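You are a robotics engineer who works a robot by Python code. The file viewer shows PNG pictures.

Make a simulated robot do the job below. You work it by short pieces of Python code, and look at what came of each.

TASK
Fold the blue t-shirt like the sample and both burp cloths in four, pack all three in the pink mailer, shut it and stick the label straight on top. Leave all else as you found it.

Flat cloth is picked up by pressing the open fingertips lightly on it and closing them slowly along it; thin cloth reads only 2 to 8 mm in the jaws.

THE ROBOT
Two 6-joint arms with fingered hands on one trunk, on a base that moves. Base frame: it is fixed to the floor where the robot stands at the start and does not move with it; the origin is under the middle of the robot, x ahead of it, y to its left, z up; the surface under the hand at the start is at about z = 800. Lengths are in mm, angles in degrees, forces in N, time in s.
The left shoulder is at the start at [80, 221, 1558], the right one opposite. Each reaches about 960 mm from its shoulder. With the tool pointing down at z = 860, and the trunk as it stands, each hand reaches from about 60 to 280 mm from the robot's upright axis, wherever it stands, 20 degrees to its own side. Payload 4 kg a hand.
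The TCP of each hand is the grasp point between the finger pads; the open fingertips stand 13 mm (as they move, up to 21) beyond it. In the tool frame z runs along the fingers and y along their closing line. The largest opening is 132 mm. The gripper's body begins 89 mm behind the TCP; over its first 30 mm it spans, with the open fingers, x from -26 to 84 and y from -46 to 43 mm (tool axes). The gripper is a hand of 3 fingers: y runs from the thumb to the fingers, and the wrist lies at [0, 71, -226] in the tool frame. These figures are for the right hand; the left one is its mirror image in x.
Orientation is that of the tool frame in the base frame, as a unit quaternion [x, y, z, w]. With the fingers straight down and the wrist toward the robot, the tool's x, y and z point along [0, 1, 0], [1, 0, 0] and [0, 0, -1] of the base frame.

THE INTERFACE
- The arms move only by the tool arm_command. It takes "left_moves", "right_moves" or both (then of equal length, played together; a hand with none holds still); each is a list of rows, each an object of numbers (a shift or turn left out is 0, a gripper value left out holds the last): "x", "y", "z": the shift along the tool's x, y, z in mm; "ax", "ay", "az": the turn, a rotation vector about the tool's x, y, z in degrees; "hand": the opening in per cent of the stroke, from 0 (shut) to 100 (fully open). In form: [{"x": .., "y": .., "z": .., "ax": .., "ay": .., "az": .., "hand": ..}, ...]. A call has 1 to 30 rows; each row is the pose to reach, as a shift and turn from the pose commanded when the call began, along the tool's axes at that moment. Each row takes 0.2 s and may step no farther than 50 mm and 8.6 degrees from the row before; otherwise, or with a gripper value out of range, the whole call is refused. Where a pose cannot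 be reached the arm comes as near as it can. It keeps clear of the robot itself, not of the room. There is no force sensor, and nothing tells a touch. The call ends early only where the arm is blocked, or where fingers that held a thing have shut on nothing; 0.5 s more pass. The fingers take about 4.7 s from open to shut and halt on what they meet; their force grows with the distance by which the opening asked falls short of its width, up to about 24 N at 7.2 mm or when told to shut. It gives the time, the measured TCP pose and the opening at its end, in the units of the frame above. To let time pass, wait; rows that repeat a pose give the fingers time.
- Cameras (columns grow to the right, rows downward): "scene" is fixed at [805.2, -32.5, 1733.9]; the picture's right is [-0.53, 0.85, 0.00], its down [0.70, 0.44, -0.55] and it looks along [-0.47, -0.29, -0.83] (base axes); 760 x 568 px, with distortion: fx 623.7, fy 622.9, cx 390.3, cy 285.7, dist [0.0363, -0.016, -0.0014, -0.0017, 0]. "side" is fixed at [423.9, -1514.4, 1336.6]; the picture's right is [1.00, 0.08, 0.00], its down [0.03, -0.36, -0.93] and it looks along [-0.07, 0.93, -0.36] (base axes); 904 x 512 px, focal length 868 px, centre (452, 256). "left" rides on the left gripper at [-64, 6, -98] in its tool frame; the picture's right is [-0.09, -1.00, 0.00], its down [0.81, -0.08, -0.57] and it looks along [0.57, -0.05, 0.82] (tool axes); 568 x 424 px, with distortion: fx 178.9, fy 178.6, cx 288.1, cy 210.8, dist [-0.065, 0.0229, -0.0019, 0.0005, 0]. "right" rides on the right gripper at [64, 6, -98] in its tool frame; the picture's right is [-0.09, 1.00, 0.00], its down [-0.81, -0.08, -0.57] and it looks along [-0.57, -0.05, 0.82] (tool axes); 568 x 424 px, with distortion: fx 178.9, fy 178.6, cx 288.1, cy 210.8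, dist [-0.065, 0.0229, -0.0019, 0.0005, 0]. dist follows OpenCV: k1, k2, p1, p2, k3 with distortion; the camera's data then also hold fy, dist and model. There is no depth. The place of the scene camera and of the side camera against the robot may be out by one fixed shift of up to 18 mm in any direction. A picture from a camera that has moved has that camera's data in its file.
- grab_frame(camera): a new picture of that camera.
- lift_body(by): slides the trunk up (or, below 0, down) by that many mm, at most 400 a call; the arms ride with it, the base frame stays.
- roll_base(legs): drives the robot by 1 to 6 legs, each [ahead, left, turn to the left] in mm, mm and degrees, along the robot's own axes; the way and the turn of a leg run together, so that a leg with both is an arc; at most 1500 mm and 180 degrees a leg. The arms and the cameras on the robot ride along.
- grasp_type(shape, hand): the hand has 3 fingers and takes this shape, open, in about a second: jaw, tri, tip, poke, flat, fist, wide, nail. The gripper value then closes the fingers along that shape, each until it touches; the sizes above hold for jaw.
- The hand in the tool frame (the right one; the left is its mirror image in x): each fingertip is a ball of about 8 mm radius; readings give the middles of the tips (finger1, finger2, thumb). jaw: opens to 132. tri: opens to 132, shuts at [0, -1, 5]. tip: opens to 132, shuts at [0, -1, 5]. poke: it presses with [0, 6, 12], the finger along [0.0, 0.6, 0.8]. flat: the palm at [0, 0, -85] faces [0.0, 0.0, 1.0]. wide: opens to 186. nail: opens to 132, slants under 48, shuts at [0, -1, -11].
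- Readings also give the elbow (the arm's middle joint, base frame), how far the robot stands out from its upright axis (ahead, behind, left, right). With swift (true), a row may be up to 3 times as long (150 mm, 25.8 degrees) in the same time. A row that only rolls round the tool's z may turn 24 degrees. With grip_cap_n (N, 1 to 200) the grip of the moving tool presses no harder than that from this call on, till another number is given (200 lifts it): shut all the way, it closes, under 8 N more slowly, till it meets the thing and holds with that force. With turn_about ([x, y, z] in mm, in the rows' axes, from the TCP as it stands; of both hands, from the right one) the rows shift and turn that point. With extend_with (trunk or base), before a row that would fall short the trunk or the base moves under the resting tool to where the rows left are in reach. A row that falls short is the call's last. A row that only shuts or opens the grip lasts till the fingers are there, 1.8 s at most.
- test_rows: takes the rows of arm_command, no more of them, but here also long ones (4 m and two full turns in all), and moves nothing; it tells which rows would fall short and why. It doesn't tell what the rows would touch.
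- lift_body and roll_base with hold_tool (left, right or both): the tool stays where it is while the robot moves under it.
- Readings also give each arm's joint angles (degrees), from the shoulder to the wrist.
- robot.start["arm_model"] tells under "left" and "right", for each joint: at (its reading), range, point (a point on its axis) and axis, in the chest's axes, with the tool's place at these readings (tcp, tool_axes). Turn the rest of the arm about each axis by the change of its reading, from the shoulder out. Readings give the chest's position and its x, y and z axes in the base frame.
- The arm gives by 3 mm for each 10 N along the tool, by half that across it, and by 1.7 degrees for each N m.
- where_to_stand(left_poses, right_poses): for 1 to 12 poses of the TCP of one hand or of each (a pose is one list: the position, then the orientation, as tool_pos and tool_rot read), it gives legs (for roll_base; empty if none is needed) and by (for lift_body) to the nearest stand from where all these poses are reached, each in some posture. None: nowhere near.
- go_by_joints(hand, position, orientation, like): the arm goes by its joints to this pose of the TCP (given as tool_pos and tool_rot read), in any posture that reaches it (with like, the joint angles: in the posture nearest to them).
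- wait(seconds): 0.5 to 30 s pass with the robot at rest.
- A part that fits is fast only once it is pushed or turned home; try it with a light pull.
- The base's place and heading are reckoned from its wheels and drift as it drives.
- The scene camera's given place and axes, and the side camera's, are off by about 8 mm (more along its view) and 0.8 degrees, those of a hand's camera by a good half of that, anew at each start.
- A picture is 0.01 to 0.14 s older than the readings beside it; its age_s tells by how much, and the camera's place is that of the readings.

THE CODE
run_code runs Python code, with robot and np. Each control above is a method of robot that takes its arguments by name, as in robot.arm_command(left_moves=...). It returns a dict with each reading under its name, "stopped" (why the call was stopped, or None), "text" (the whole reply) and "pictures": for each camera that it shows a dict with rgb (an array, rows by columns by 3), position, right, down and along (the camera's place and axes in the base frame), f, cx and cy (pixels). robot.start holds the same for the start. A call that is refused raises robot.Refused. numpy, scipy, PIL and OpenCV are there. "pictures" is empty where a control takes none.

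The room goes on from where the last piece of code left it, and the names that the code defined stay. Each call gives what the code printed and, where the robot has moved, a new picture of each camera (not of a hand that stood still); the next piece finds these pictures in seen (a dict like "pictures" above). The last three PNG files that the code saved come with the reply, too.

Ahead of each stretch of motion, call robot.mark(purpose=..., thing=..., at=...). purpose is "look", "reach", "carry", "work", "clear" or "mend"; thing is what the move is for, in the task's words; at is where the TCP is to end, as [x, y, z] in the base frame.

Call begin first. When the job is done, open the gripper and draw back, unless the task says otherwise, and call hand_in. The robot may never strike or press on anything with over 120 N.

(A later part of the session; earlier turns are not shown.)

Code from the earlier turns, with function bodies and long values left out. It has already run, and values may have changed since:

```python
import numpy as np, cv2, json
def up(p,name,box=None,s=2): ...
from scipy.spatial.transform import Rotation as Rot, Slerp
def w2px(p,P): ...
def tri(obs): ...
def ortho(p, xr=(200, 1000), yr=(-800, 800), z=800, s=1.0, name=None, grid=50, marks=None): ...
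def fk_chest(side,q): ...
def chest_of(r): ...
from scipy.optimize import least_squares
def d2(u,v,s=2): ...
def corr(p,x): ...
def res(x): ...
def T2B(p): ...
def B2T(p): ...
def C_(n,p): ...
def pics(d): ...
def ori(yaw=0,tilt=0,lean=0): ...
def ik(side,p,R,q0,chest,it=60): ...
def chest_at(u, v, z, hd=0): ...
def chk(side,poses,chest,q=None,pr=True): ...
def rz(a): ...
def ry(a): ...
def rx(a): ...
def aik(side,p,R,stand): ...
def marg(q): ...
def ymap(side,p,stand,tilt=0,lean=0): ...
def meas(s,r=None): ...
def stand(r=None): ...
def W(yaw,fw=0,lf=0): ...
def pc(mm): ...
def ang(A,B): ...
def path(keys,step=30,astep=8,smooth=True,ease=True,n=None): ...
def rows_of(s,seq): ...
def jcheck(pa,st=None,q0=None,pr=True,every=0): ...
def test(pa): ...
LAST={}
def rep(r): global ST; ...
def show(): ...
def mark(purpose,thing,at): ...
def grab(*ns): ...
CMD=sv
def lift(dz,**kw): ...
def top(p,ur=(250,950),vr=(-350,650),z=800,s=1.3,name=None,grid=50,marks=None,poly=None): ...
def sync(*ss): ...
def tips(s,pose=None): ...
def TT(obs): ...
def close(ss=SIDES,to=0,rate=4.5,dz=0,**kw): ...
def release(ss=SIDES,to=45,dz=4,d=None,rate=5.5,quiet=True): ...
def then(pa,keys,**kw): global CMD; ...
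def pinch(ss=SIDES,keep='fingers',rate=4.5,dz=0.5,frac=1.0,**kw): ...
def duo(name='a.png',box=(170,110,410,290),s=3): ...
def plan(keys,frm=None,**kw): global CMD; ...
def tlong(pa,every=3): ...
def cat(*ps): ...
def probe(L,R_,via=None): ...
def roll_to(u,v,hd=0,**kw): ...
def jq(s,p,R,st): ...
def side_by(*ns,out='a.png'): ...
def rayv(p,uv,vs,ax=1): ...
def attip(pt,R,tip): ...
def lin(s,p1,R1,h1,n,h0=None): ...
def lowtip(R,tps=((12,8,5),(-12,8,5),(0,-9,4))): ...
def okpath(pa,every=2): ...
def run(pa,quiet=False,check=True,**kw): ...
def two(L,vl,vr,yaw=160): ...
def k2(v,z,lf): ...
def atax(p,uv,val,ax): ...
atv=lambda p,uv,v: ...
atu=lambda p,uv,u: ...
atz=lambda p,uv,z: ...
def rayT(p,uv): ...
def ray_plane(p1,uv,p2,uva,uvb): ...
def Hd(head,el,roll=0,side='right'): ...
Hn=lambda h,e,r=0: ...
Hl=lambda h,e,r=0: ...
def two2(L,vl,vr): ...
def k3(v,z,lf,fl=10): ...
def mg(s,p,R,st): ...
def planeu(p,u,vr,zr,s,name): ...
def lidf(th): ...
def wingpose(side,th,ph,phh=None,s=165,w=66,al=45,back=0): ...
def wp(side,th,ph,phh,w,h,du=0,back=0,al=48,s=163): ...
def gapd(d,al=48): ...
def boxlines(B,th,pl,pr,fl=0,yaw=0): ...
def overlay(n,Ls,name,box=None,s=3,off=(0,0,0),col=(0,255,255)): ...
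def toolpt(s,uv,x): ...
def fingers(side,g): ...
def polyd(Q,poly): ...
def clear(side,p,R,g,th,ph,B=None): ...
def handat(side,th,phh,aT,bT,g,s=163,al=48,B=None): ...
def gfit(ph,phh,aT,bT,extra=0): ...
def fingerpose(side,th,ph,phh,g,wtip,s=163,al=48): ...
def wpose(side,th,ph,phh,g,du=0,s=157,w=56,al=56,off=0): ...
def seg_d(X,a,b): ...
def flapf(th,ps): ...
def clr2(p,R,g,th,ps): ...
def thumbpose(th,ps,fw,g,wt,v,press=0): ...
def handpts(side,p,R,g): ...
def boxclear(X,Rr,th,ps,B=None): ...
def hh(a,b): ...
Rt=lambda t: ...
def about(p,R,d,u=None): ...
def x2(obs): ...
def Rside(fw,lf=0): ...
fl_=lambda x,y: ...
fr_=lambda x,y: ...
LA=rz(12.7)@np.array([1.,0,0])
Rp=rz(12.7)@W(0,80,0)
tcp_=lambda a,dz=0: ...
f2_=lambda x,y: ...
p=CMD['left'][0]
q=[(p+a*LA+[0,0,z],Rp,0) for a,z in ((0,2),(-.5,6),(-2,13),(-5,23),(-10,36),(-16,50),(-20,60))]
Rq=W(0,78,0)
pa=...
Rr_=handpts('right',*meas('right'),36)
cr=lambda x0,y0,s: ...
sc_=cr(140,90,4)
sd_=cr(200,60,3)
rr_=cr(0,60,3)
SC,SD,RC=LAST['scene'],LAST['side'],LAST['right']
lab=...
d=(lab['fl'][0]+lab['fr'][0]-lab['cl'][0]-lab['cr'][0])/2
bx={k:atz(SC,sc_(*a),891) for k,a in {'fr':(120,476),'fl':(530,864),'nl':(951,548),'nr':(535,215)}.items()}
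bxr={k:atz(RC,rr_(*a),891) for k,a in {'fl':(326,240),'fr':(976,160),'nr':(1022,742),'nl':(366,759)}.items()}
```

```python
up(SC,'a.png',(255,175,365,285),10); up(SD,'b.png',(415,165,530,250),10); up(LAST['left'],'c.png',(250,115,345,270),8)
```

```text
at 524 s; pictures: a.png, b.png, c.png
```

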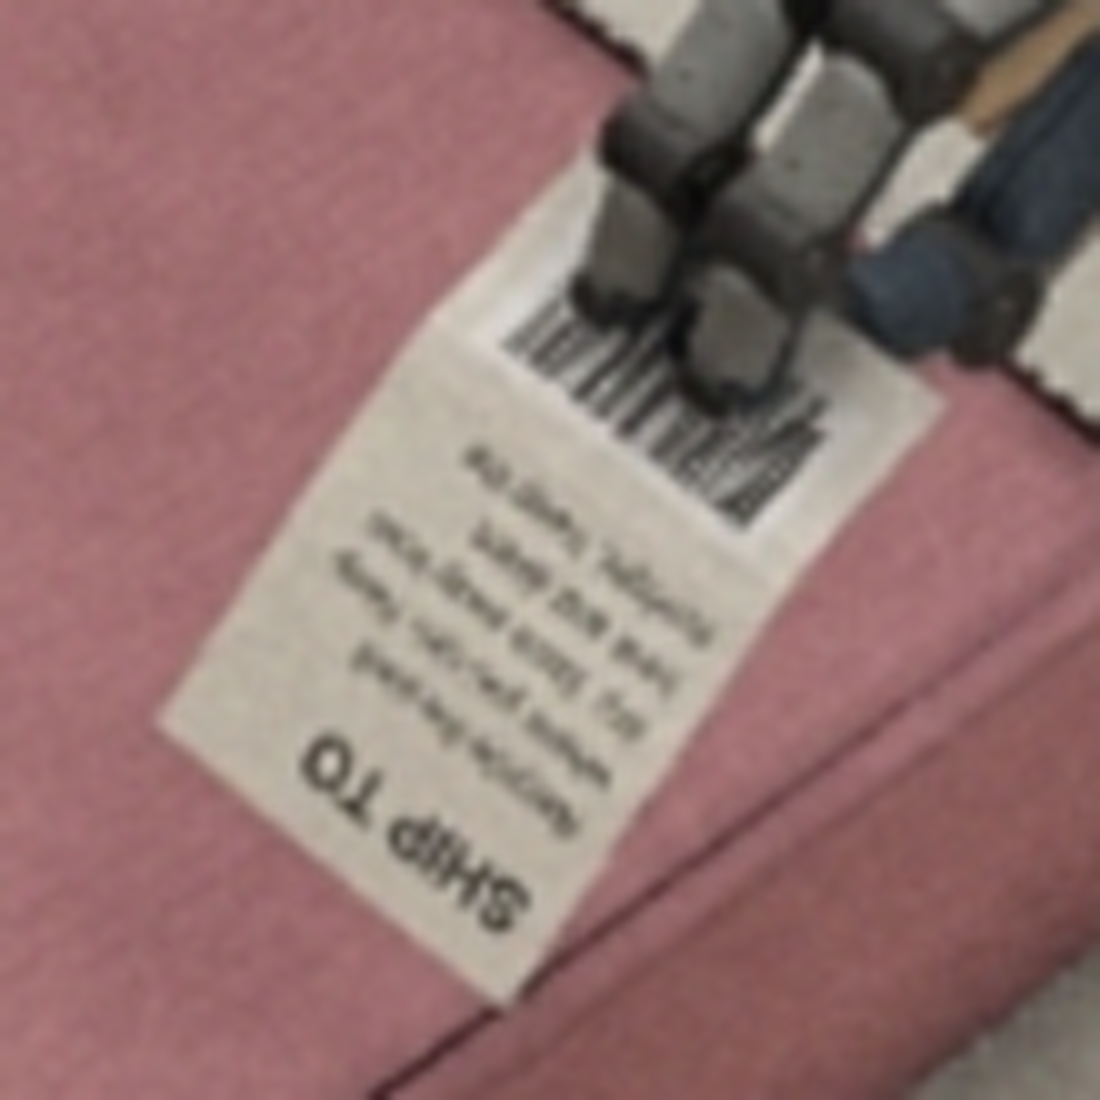

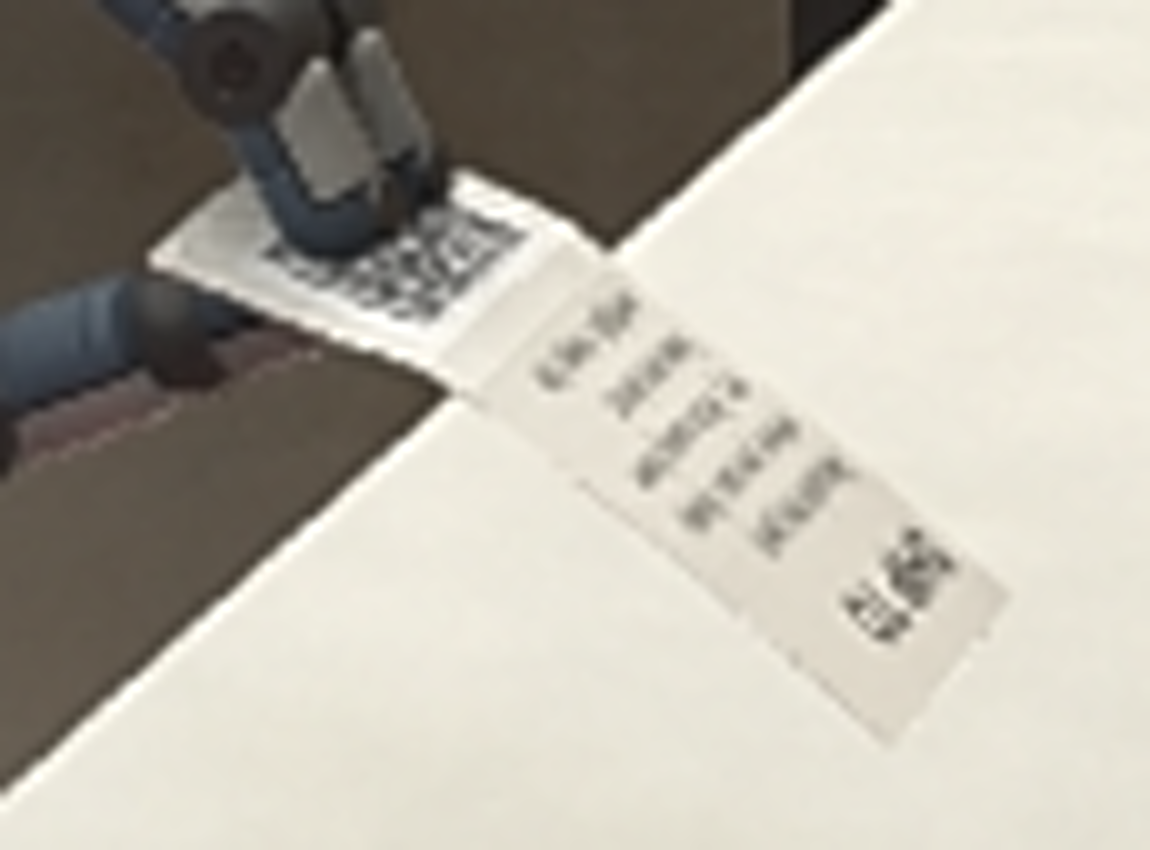

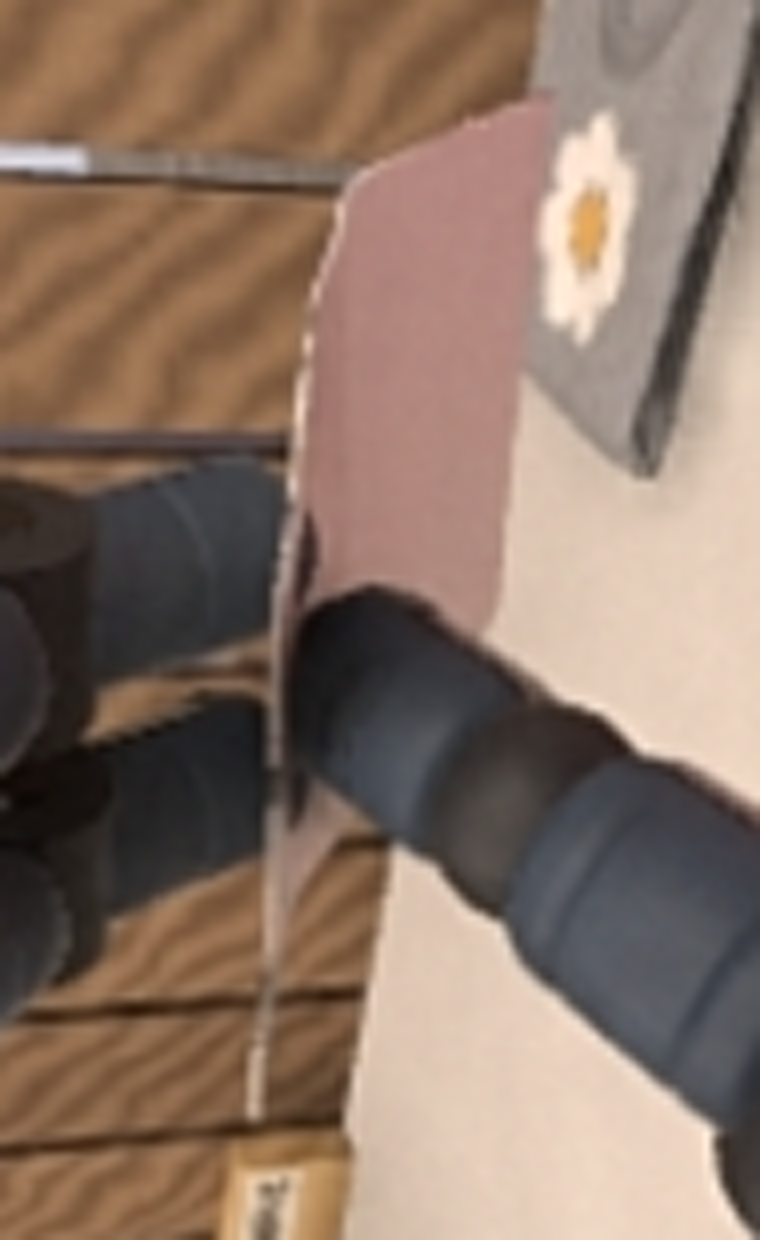

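```python
def strip(x):
    Q=rz(x[3])@rx(x[4]); P=np.array(x[:3]); o={}; w=Q@[0,x[9]/2,0]
    for i,nm in enumerate(('n','c','d','f')):
        o[nm+'l']=P+w; o[nm+'r']=P-w
        if i<3: a=np.radians(x[5+i]); P=P+Q@np.array([np.cos(a),0,-np.sin(a)])*x[8]/3
    return o
def fitstrip(obs,x0,off0=(4.5,7.3,0)):
    def rs(x):
        o=strip(x); r=[]
        for pic,fixed,k,uv,wt in obs: r+=list((w2px(pic,T2B(o[k]-(x[10:13] if fixed else 0)))-uv)*wt)
        return np.r_[r,(x[8]-118)/2,(x[9]-76)/1,(x[10:13]-off0)/3,(x[7]-x[6]-2)/6]
    so=least_squares(rs,np.r_[x0,118,76,off0]); C=np.linalg.inv(so.jac.T@so.jac)
    print(so.x.round(1),'sd yaw',np.sqrt(C[3,3]).round(2),'res',np.abs(so.fun).max().round(2)); return so.x
a_=cr(255,175,10); b_=cr(415,165,10); c3=cr(250,115,8); LC=LAST['left']
obs=[(SC,1,k,a_(*v),w) for k,v,w in (('fr',(155,720),2),('fl',(508,1008),2),('nl',(947,403),2),('cr',(425,328),.7),('cl',(782,592),.7))]
obs+=[(SD,1,k,b_(*v),w) for k,v,w in (('fr',(890,748),2),('fl',(1012,597),2),('nr',(146,258),2),('cr',(445,385),.4),('cl',(580,235),.4))]
obs+=[(LC,0,k,c3(*v),w) for k,v,w in (('fr',(555,95),1),('nl',(255,1118),1),('cr',(350,180),.4),('fl',(495,625),.5))]+[(RC,0,'fr',rr_(131,264),1)]
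xs=fitstrip(obs,[420,-340,1030,0,0,20,35,38])
o=strip(xs); print({k:v.round(1) for k,v in o.items()}); print(meas('left')[0])
```

```text
[ 420.1 -341.8 1029.3    3.4   -2.9   18.4   33.9   36.9  112.8   75.8
    3.7    4.6    4.2] sd yaw 0.4 res 2.6
{'nl': array([ 417.9, -304. , 1027.4]), 'nr': array([ 422.4, -379.6, 1031.2]), 'cl': array([ 453.5, -302.5, 1015.5]), 'cr': array([ 458. , -378. , 1019.3]), 'dl': array([ 484.7, -301.7,  994.6]), 'dr': array([ 489.2, -377.2,  998.4]), 'fl': array([ 514.8, -301. ,  972. ]), 'fr': array([ 519.3, -376.6,  975.8])}
[ 429.32740122 -340.26077141 1025.8       ]
at 524 s; pictures: none, as the robot has not moved
```

```python
pm,Rm=meas('left'); PIN=np.array([0,.3,4.4]); pin0=pm+Rm@PIN
Qc=rz(.2)@(rz(xs[3])@rx(xs[4])).T; Rl0=Qc@Rm
fe=Qc@((o['fl']+o['fr'])/2-pin0); ne=Qc@((o['nl']+o['nr'])/2-pin0); print(fe,ne)
FAR=np.array([505.5,-480.1,892.3]); pin1=FAR-fe+[0,0,12]
pL=pin1-Rl0@PIN; pc_=CMD['left'][0]
pa=plan({'left':[(np.array([422,-430,1000.]),Slerp([0,1],Rot.from_matrix([CMD['left'][1],Rl0]))([.7]).as_matrix()[0],0),(pL,Rl0,0)],'right':[(np.array([480,-590,985.]),Rside(28),pc(34)),(np.array([500,-575,965.]),Rside(18),pc(34))]},step=22)
print([hh(handpts('left',a[0],a[1],0),handpts('right',b[0],b[1],34)) for a,b in zip(pa['left'],pa['right'])],pL.round(1)); jcheck(pa)
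mark('carry','label',pL)
run(pa)
grab('left','side','right','scene'); up(LAST['side'],'a.png',(300,160,560,400),4); up(LAST['right'],'b.png',(60,100,340,340),4); up(LAST['scene'],'c.png',(160,130,390,320),5)
```

```text
[ 83.29511198  -0.67215773 -51.3613547 ] [-13.64465409  -1.01054273   4.07617164]
[115, 106, 98, 93, 85, 74, 65, 62, 64] [ 417.8 -479.3  956.3]
left 9 rows; reach margin 114 joint margin 47 (row 0) max jump 5 end [-41.  -2.  77. -32. -50.  53.]
right 9 rows; reach margin 103 joint margin 43 (row 8) max jump 4 end [ -5.  15.  74.  40. -73.  82.]
t 527.4 stopped None stand [-1.3020e+02 -4.6840e+02  1.5704e+03  5.0000e-01]
left [ 417.8 -479.6  958.7] err [-0.  -0.3  2.4] 0.6deg w 0.0 [[-12.3, 6.8, 5.3], [11.4, 5.8, 5.3], [0.6, -6.4, 4.1]] [-41.  -2.  79. -32. -50.  52.]
right [ 500.5 -575.5  966.2] err [ 0.5 -0.5  1.2] 0.3deg w 35.0 [[11.9, 24.3, 5.5], [-12.5, 25.0, 5.2], [0.1, -25.7, 4.8]] [ -5.  16.  75.  40. -72.  82.]
at 527 s; pictures: scene, right, left, side, a.png, b.png, c.png
```

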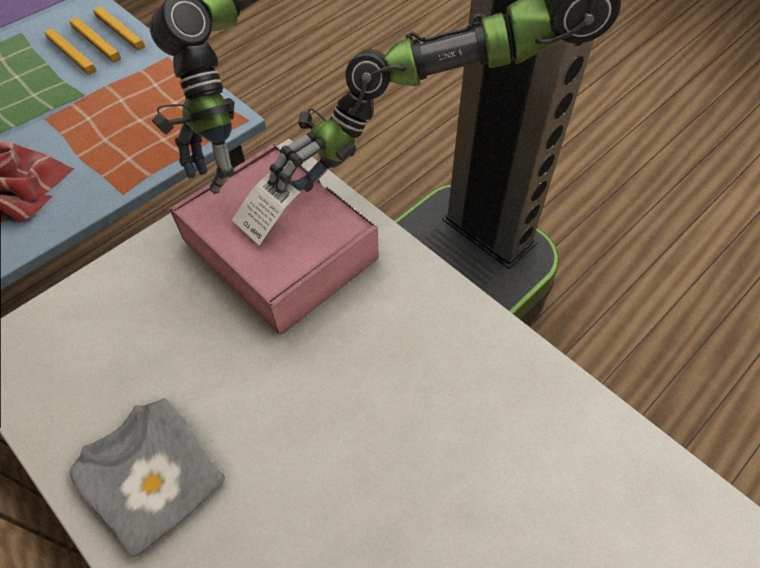

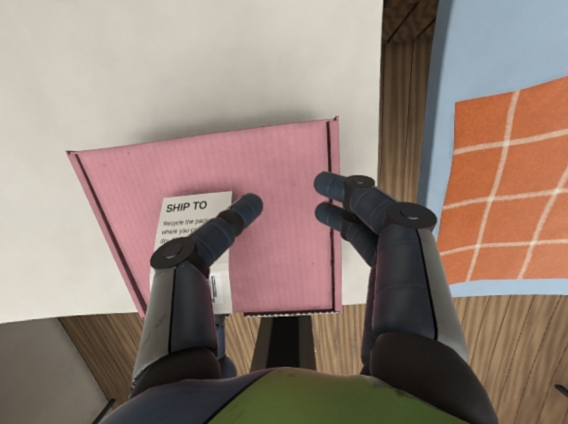

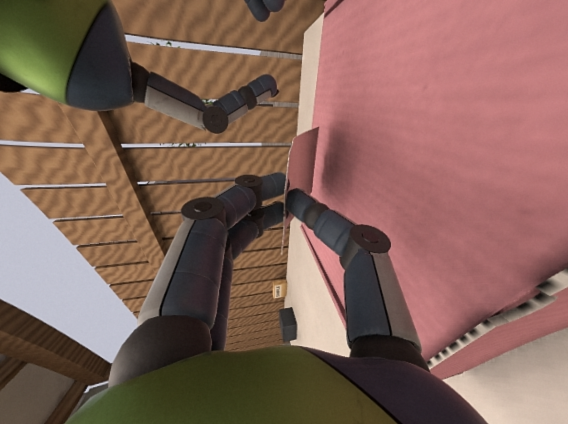

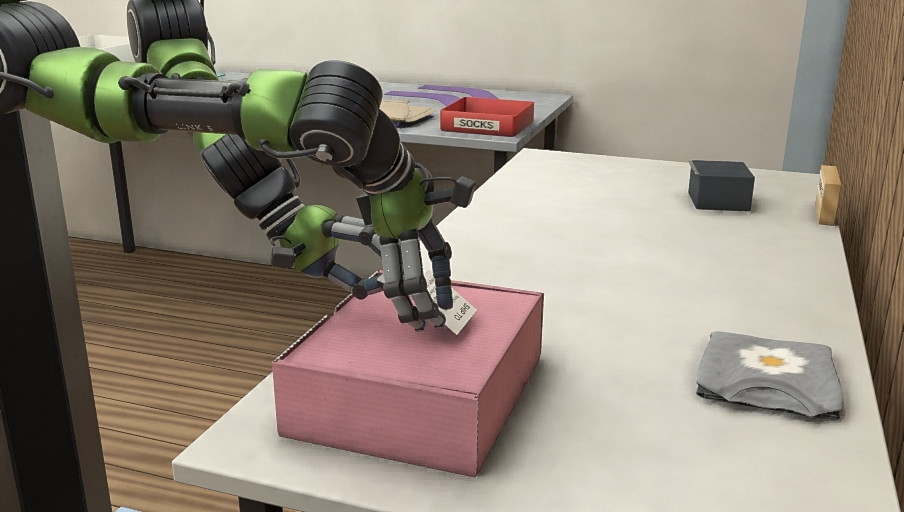

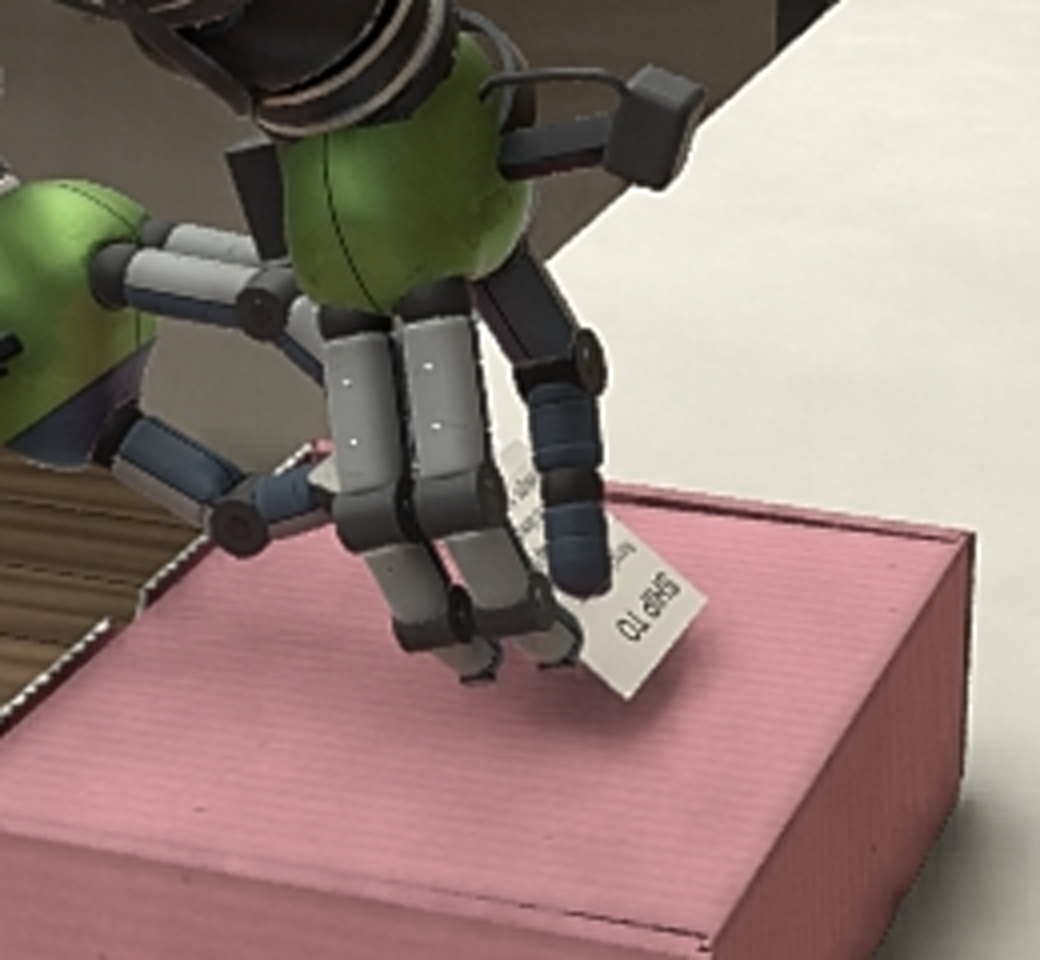

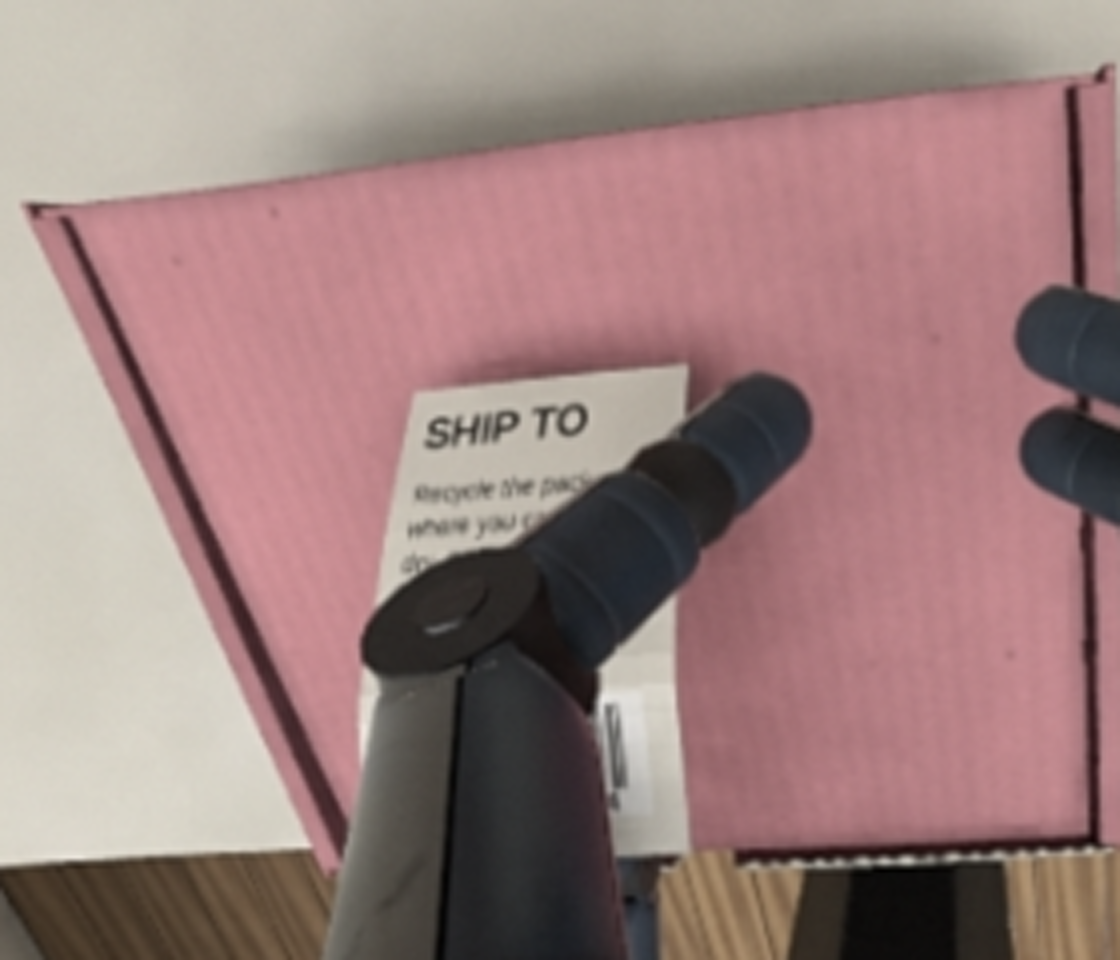

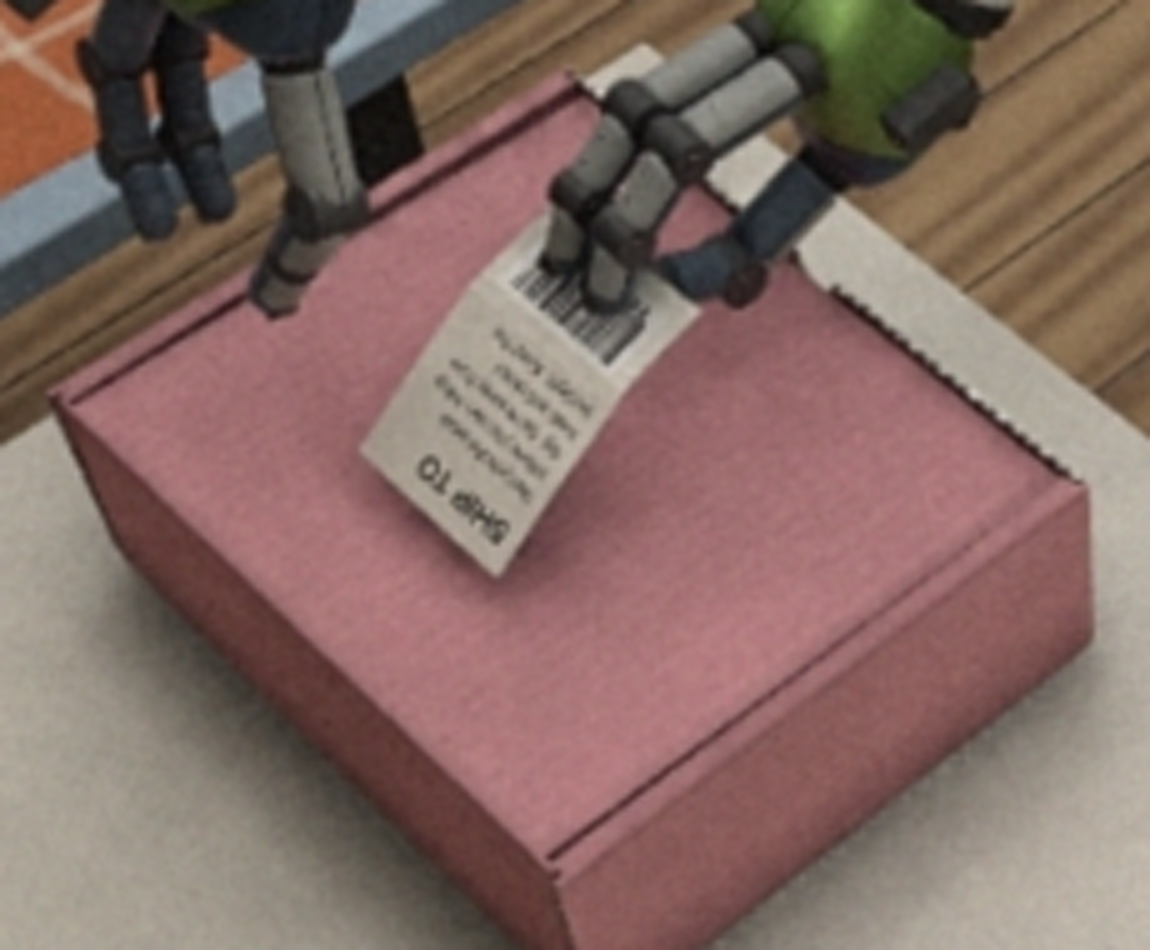

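```python
SC,SD,RC,LC=LAST['scene'],LAST['side'],LAST['right'],LAST['left']
a_=cr(160,130,5); b_=cr(300,160,4); r_=cr(60,100,4)
obs=[(SC,1,k,a_(*v),w) for k,v,w in (('fr',(359,449),2),('fl',(498,578),2),('nl',(702,312),2),('cr',(472,282),.7),('cl',(620,393),.7))]
obs+=[(SD,1,k,b_(*v),w) for k,v,w in (('fr',(627,700),2),('fl',(708,598),2),('nr',(306,478),1))]
obs+=[(RC,0,k,r_(*v),w) for k,v,w in (('fl',(414,392),2),('fr',(688,363),2),('nr',(691,855),1),('cr',(675,680),.4))]+[(LC,0,'fr',np.array([318.5,127]),1)]
xs2=fitstrip(obs,[408,-480,962,0,0,20,35,38]); o2=strip(xs2); print({k:v.round(1) for k,v in o2.items()})
a,b=atz(RC,r_(414,392),906),atz(RC,r_(688,363),906); print(a,b,np.degrees(np.arctan2(-(a-b)[0],(a-b)[1])))
a,b=atz(RC,r_(22,203),892),atz(RC,r_(1114,64),892); print('box back',a,b,np.degrees(np.arctan2(-(a-b)[0],(a-b)[1])))
```

```text
[ 4.084e+02 -4.781e+02  9.615e+02  4.000e-01 -1.100e+00  1.460e+01
  3.510e+01  3.800e+01  1.138e+02  7.590e+01  4.100e+00  6.700e+00
  3.100e+00] sd yaw 0.34 res 2.08
{'nl': array([ 408.1, -440.1,  960.8]), 'nr': array([ 408.7, -516.1,  962.2]), 'cl': array([ 444.9, -440.1,  951.2]), 'cr': array([ 445.5, -516. ,  952.7]), 'dl': array([ 475.9, -440.2,  929.4]), 'dr': array([ 476.5, -516.2,  930.9]), 'fl': array([ 505.8, -440.5,  906.1]), 'fr': array([ 506.4, -516.4,  907.5])}
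[ 505.6 -440.7  906. ] [ 506.3 -515.3  906. ] 0.5376121797478212
box back [ 563.5 -335.6  892. ] [ 566.2 -624.6  892. ] 0.5352737164210378
at 527 s; pictures: none, as the robot has not moved
```

```python
Rb=rx(.9)@CMD['left'][1]; pinc=CMD['left'][0]+CMD['left'][1]@PIN; print(pinc.round(1))
q=[]
for u,z,dfw in ((422.3,950,0),(422.3,943,1),(417,936,6),(413.3,929,12),(411.7,923,17.5),(411,919,21)):
    R=ry(dfw)@Rb; q.append((np.array([u,pinc[1]-2,z-1.2])-R@PIN,R,0))
    X,Rr=handpts('left',q[-1][0]+[0,0,1.2],R,-2); print(q[-1][0].round(1),np.degrees(np.arctan2(R[0,2],-R[2,2])).round(1),(X[:,2]-Rr).min().round(1))
mark('carry','label',q[-1][0])
run({'left':q})
grab('left','side','right','scene'); up(LAST['side'],'a.png',(300,160,560,400),4); up(LAST['right'],'b.png',(60,100,340,340),4); up(LAST['left'],'c.png',(200,60,440,320),4)
```

```text
[ 422.2 -479.4  955.7]
[ 417.9 -481.3  949.4] 77.9 905.6
[ 417.9 -481.3  942.5] 76.9 899.5
[ 412.7 -481.3  935.9] 71.9 897.2
[ 409.2 -481.3  929.3] 65.9 896.2
[ 407.7 -481.3  923.7] 60.4 895.9
[ 407.2 -481.3  920. ] 56.9 895.7
t 529.2 stopped None stand [-1.3020e+02 -4.6840e+02  1.5704e+03  5.0000e-01]
left [ 407.2 -481.6  921.9] err [ 0.  -0.3  1.9] 0.4deg w 0.0 [[-12.1, 8.2, 4.9], [11.4, 5.8, 5.3], [0.6, -6.4, 4.1]] [-37.   2.  79. -12. -68.  36.]
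right [ 500.6 -575.4  966.1] err [ 0.6 -0.4  1.1] 0.3deg w 35.0 [[11.9, 24.3, 5.5], [-12.5, 25.0, 5.2], [0.1, -25.7, 4.8]] [ -5.  15.  75.  40. -72.  82.]
at 529 s; pictures: scene, left, side, a.png, b.png, c.png
```

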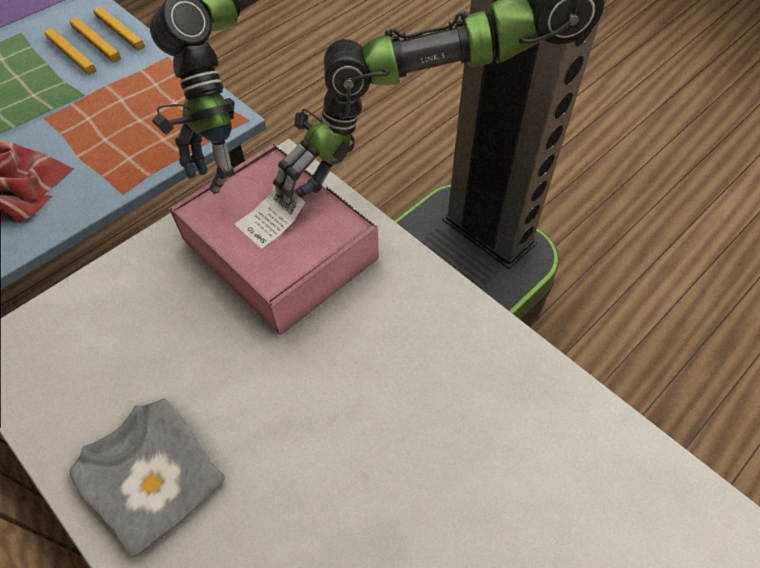

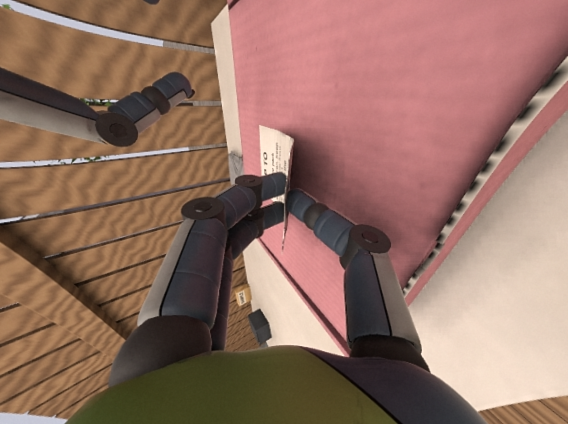

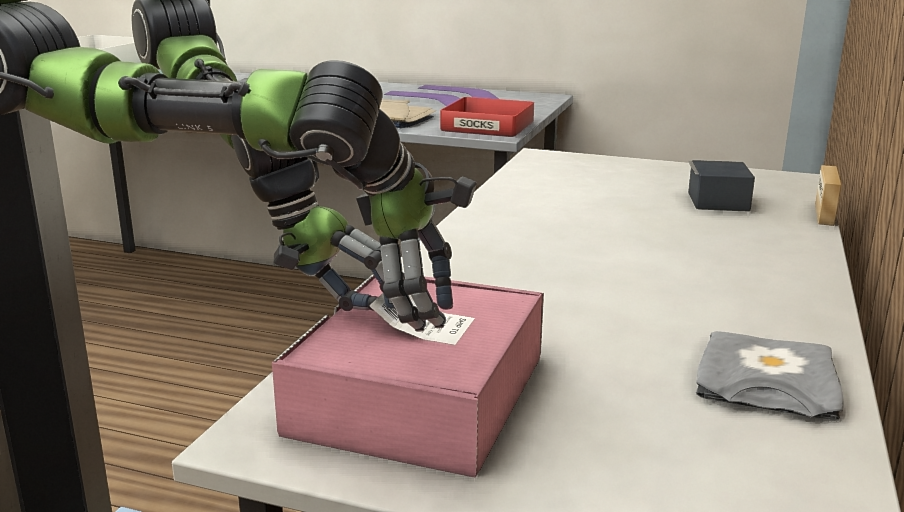

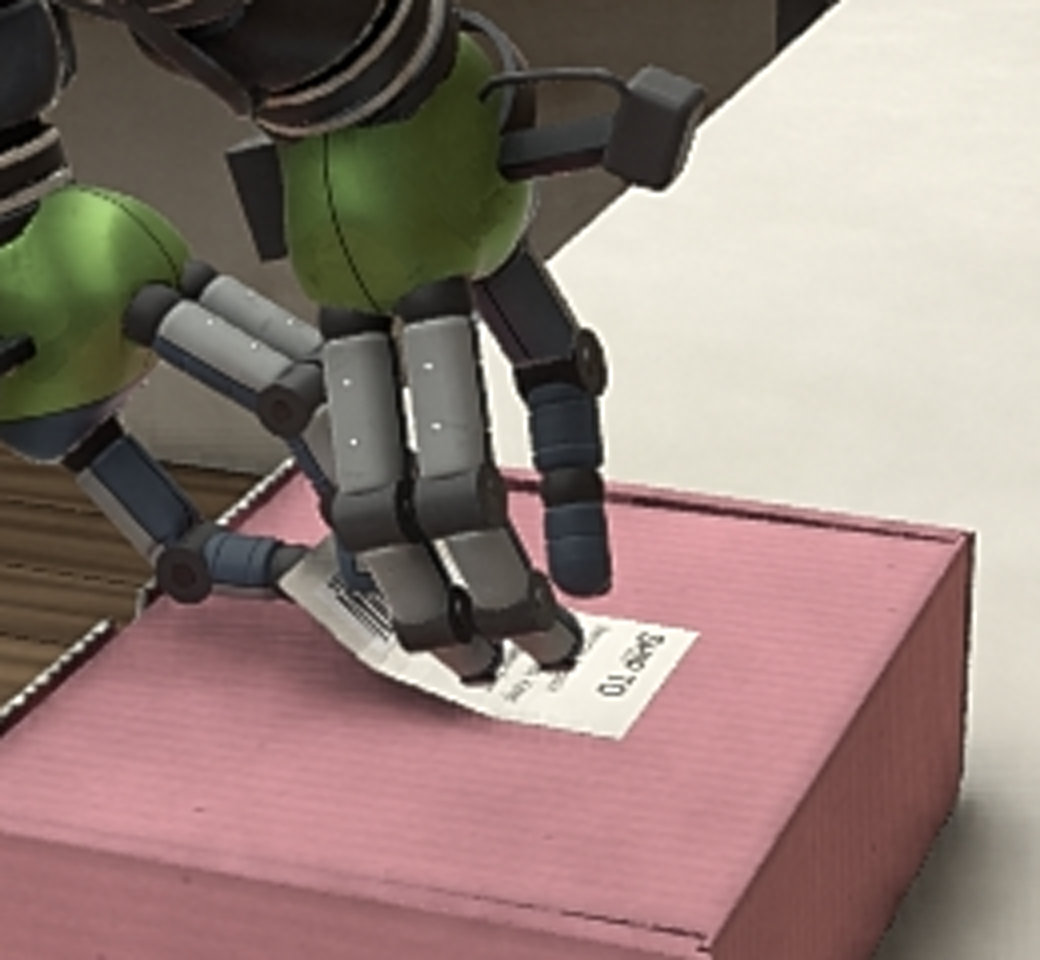

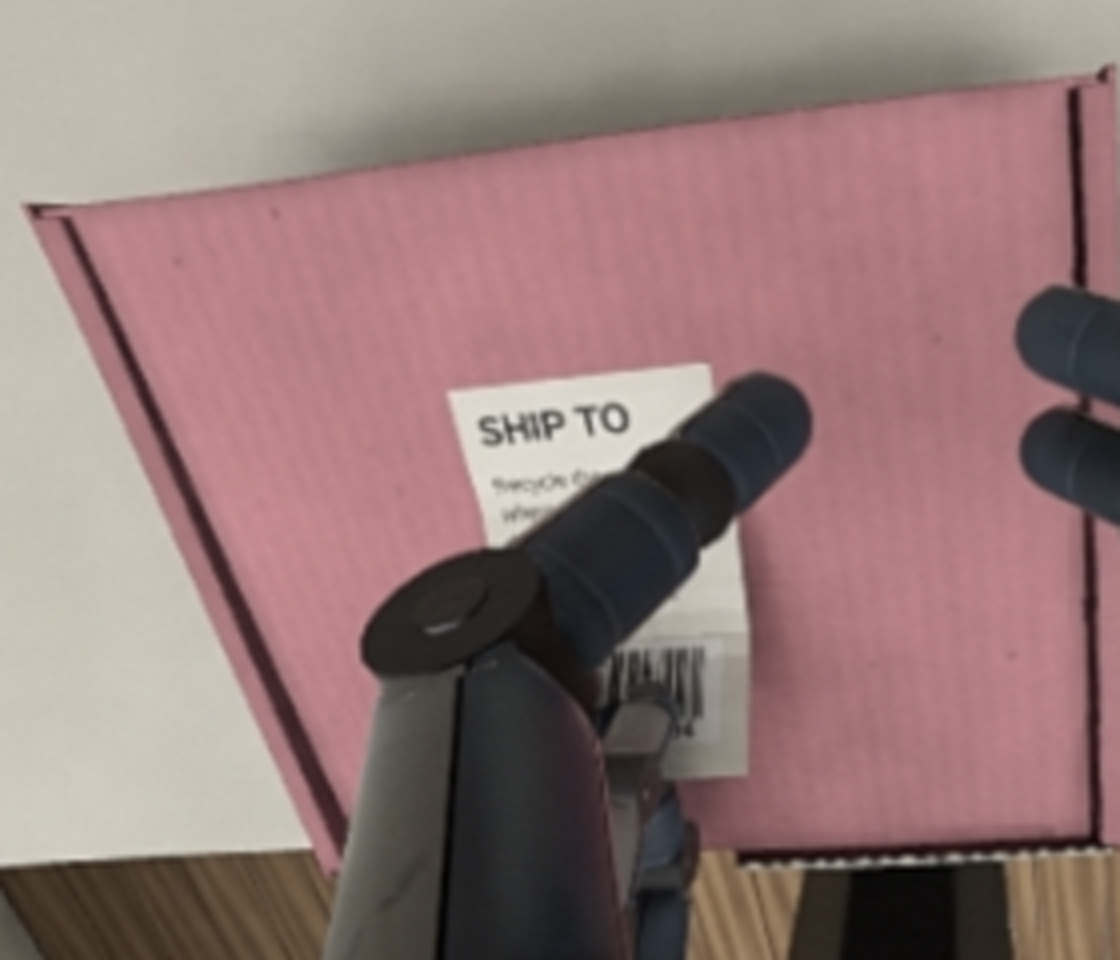

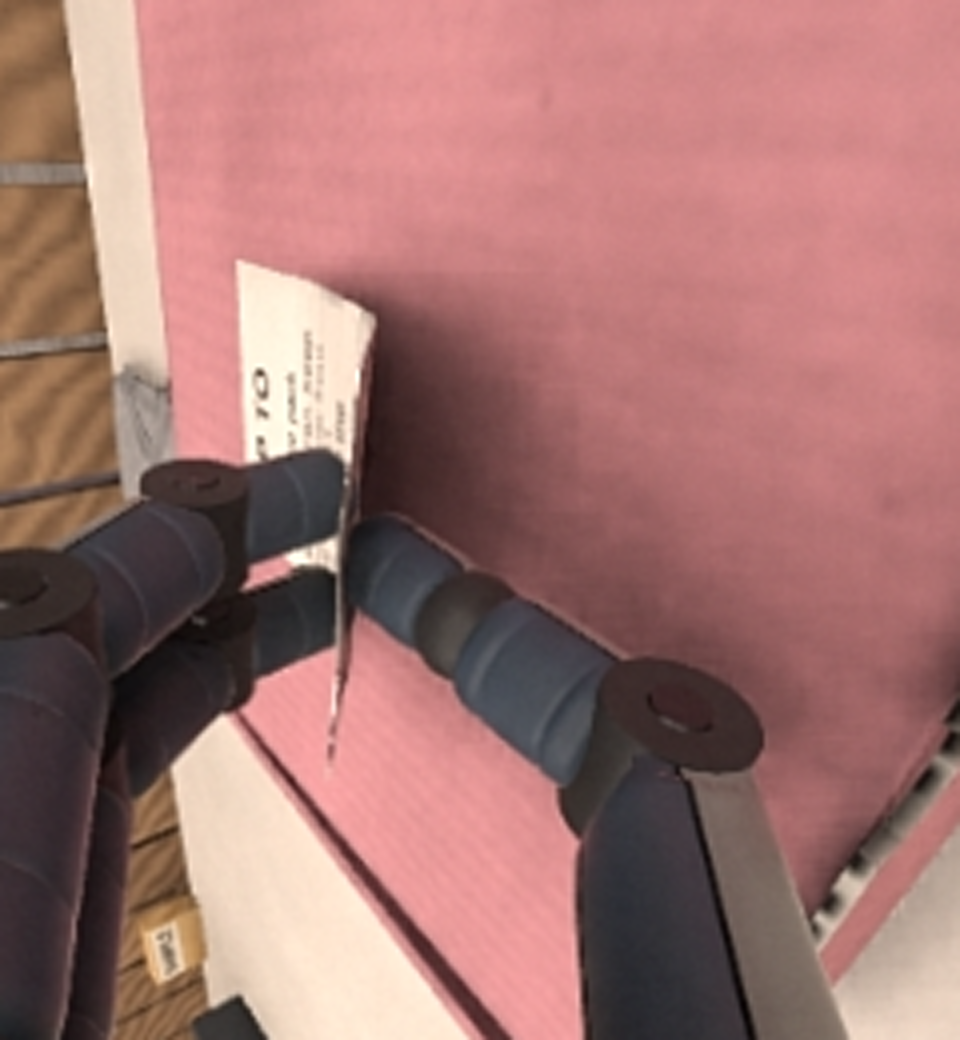

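```python
RC=LAST['right']
a,b=atz(RC,r_(447,390),892.5),atz(RC,r_(708,363),892.5); yw=np.degrees(np.arctan2(-(a-b)[0],(a-b)[1])); print(a,b,yw)
assert abs(yw-.5)<2
Lp=handpts('left',*meas('left'),0); vc=(a[1]+b[1])/2; Rr8=Rside(8)
pa=plan({'right':[(np.array([492,vc-30,945.]),Rside(11),pc(32)),(np.array([487,vc,920.]),Rr8,pc(32))]},step=26)
pa['right']+=[(np.array([487,vc,z]),Rr8,pc(32)) for z in (912,907.5,904.5,903.5)]
print([hh(Lp,handpts('right',p,R,32)) for p,R,h in pa['right']]); jcheck(pa)
mark('work','label',pa['right'][-1][0])
run(pa)
grab('left','side','right','scene'); up(LAST['side'],'a.png',(300,160,560,400),4); up(LAST['right'],'b.png',(130,100,430,340),4); up(LAST['left'],'c.png',(170,20,440,320),4)
print([t.round(1) for t in tips('right')])
```

```text
[ 503.1 -439.8  892.5] [ 503.7 -515.6  892.5] 0.4535191259579431
[75, 68, 63, 54, 44, 37, 31, 28, 26, 26]
right 10 rows; reach margin 36 joint margin 44 (row 0) max jump 6 end [-15.  26.  49.  42. -63.  87.]
t 531.7 stopped None stand [-1.3020e+02 -4.6840e+02  1.5704e+03  5.0000e-01]
left [ 407.  -481.6  921.7] err [-0.2 -0.3  1.7] 0.4deg w 0.0 [[-12.2, 6.4, 5.2], [11.4, 5.8, 5.3], [0.6, -6.4, 4.1]] [-37.   2.  79. -12. -68.  36.]
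right [ 487.9 -478.3  907.3] err [ 0.9 -0.6  3.8] 0.5deg w 30.1 [[11.8, 20.4, 4.1], [-11.8, 23.3, 3.1], [-0.2, -18.6, 2.1]] [-16.  27.  49.  41. -63.  88.]
[array([ 500.1, -498.8,  905.1]), array([ 476.6, -501.6,  902.8]), array([ 488.1, -459.8,  905. ])]
at 532 s; pictures: scene, right, side, a.png, b.png, c.png
```

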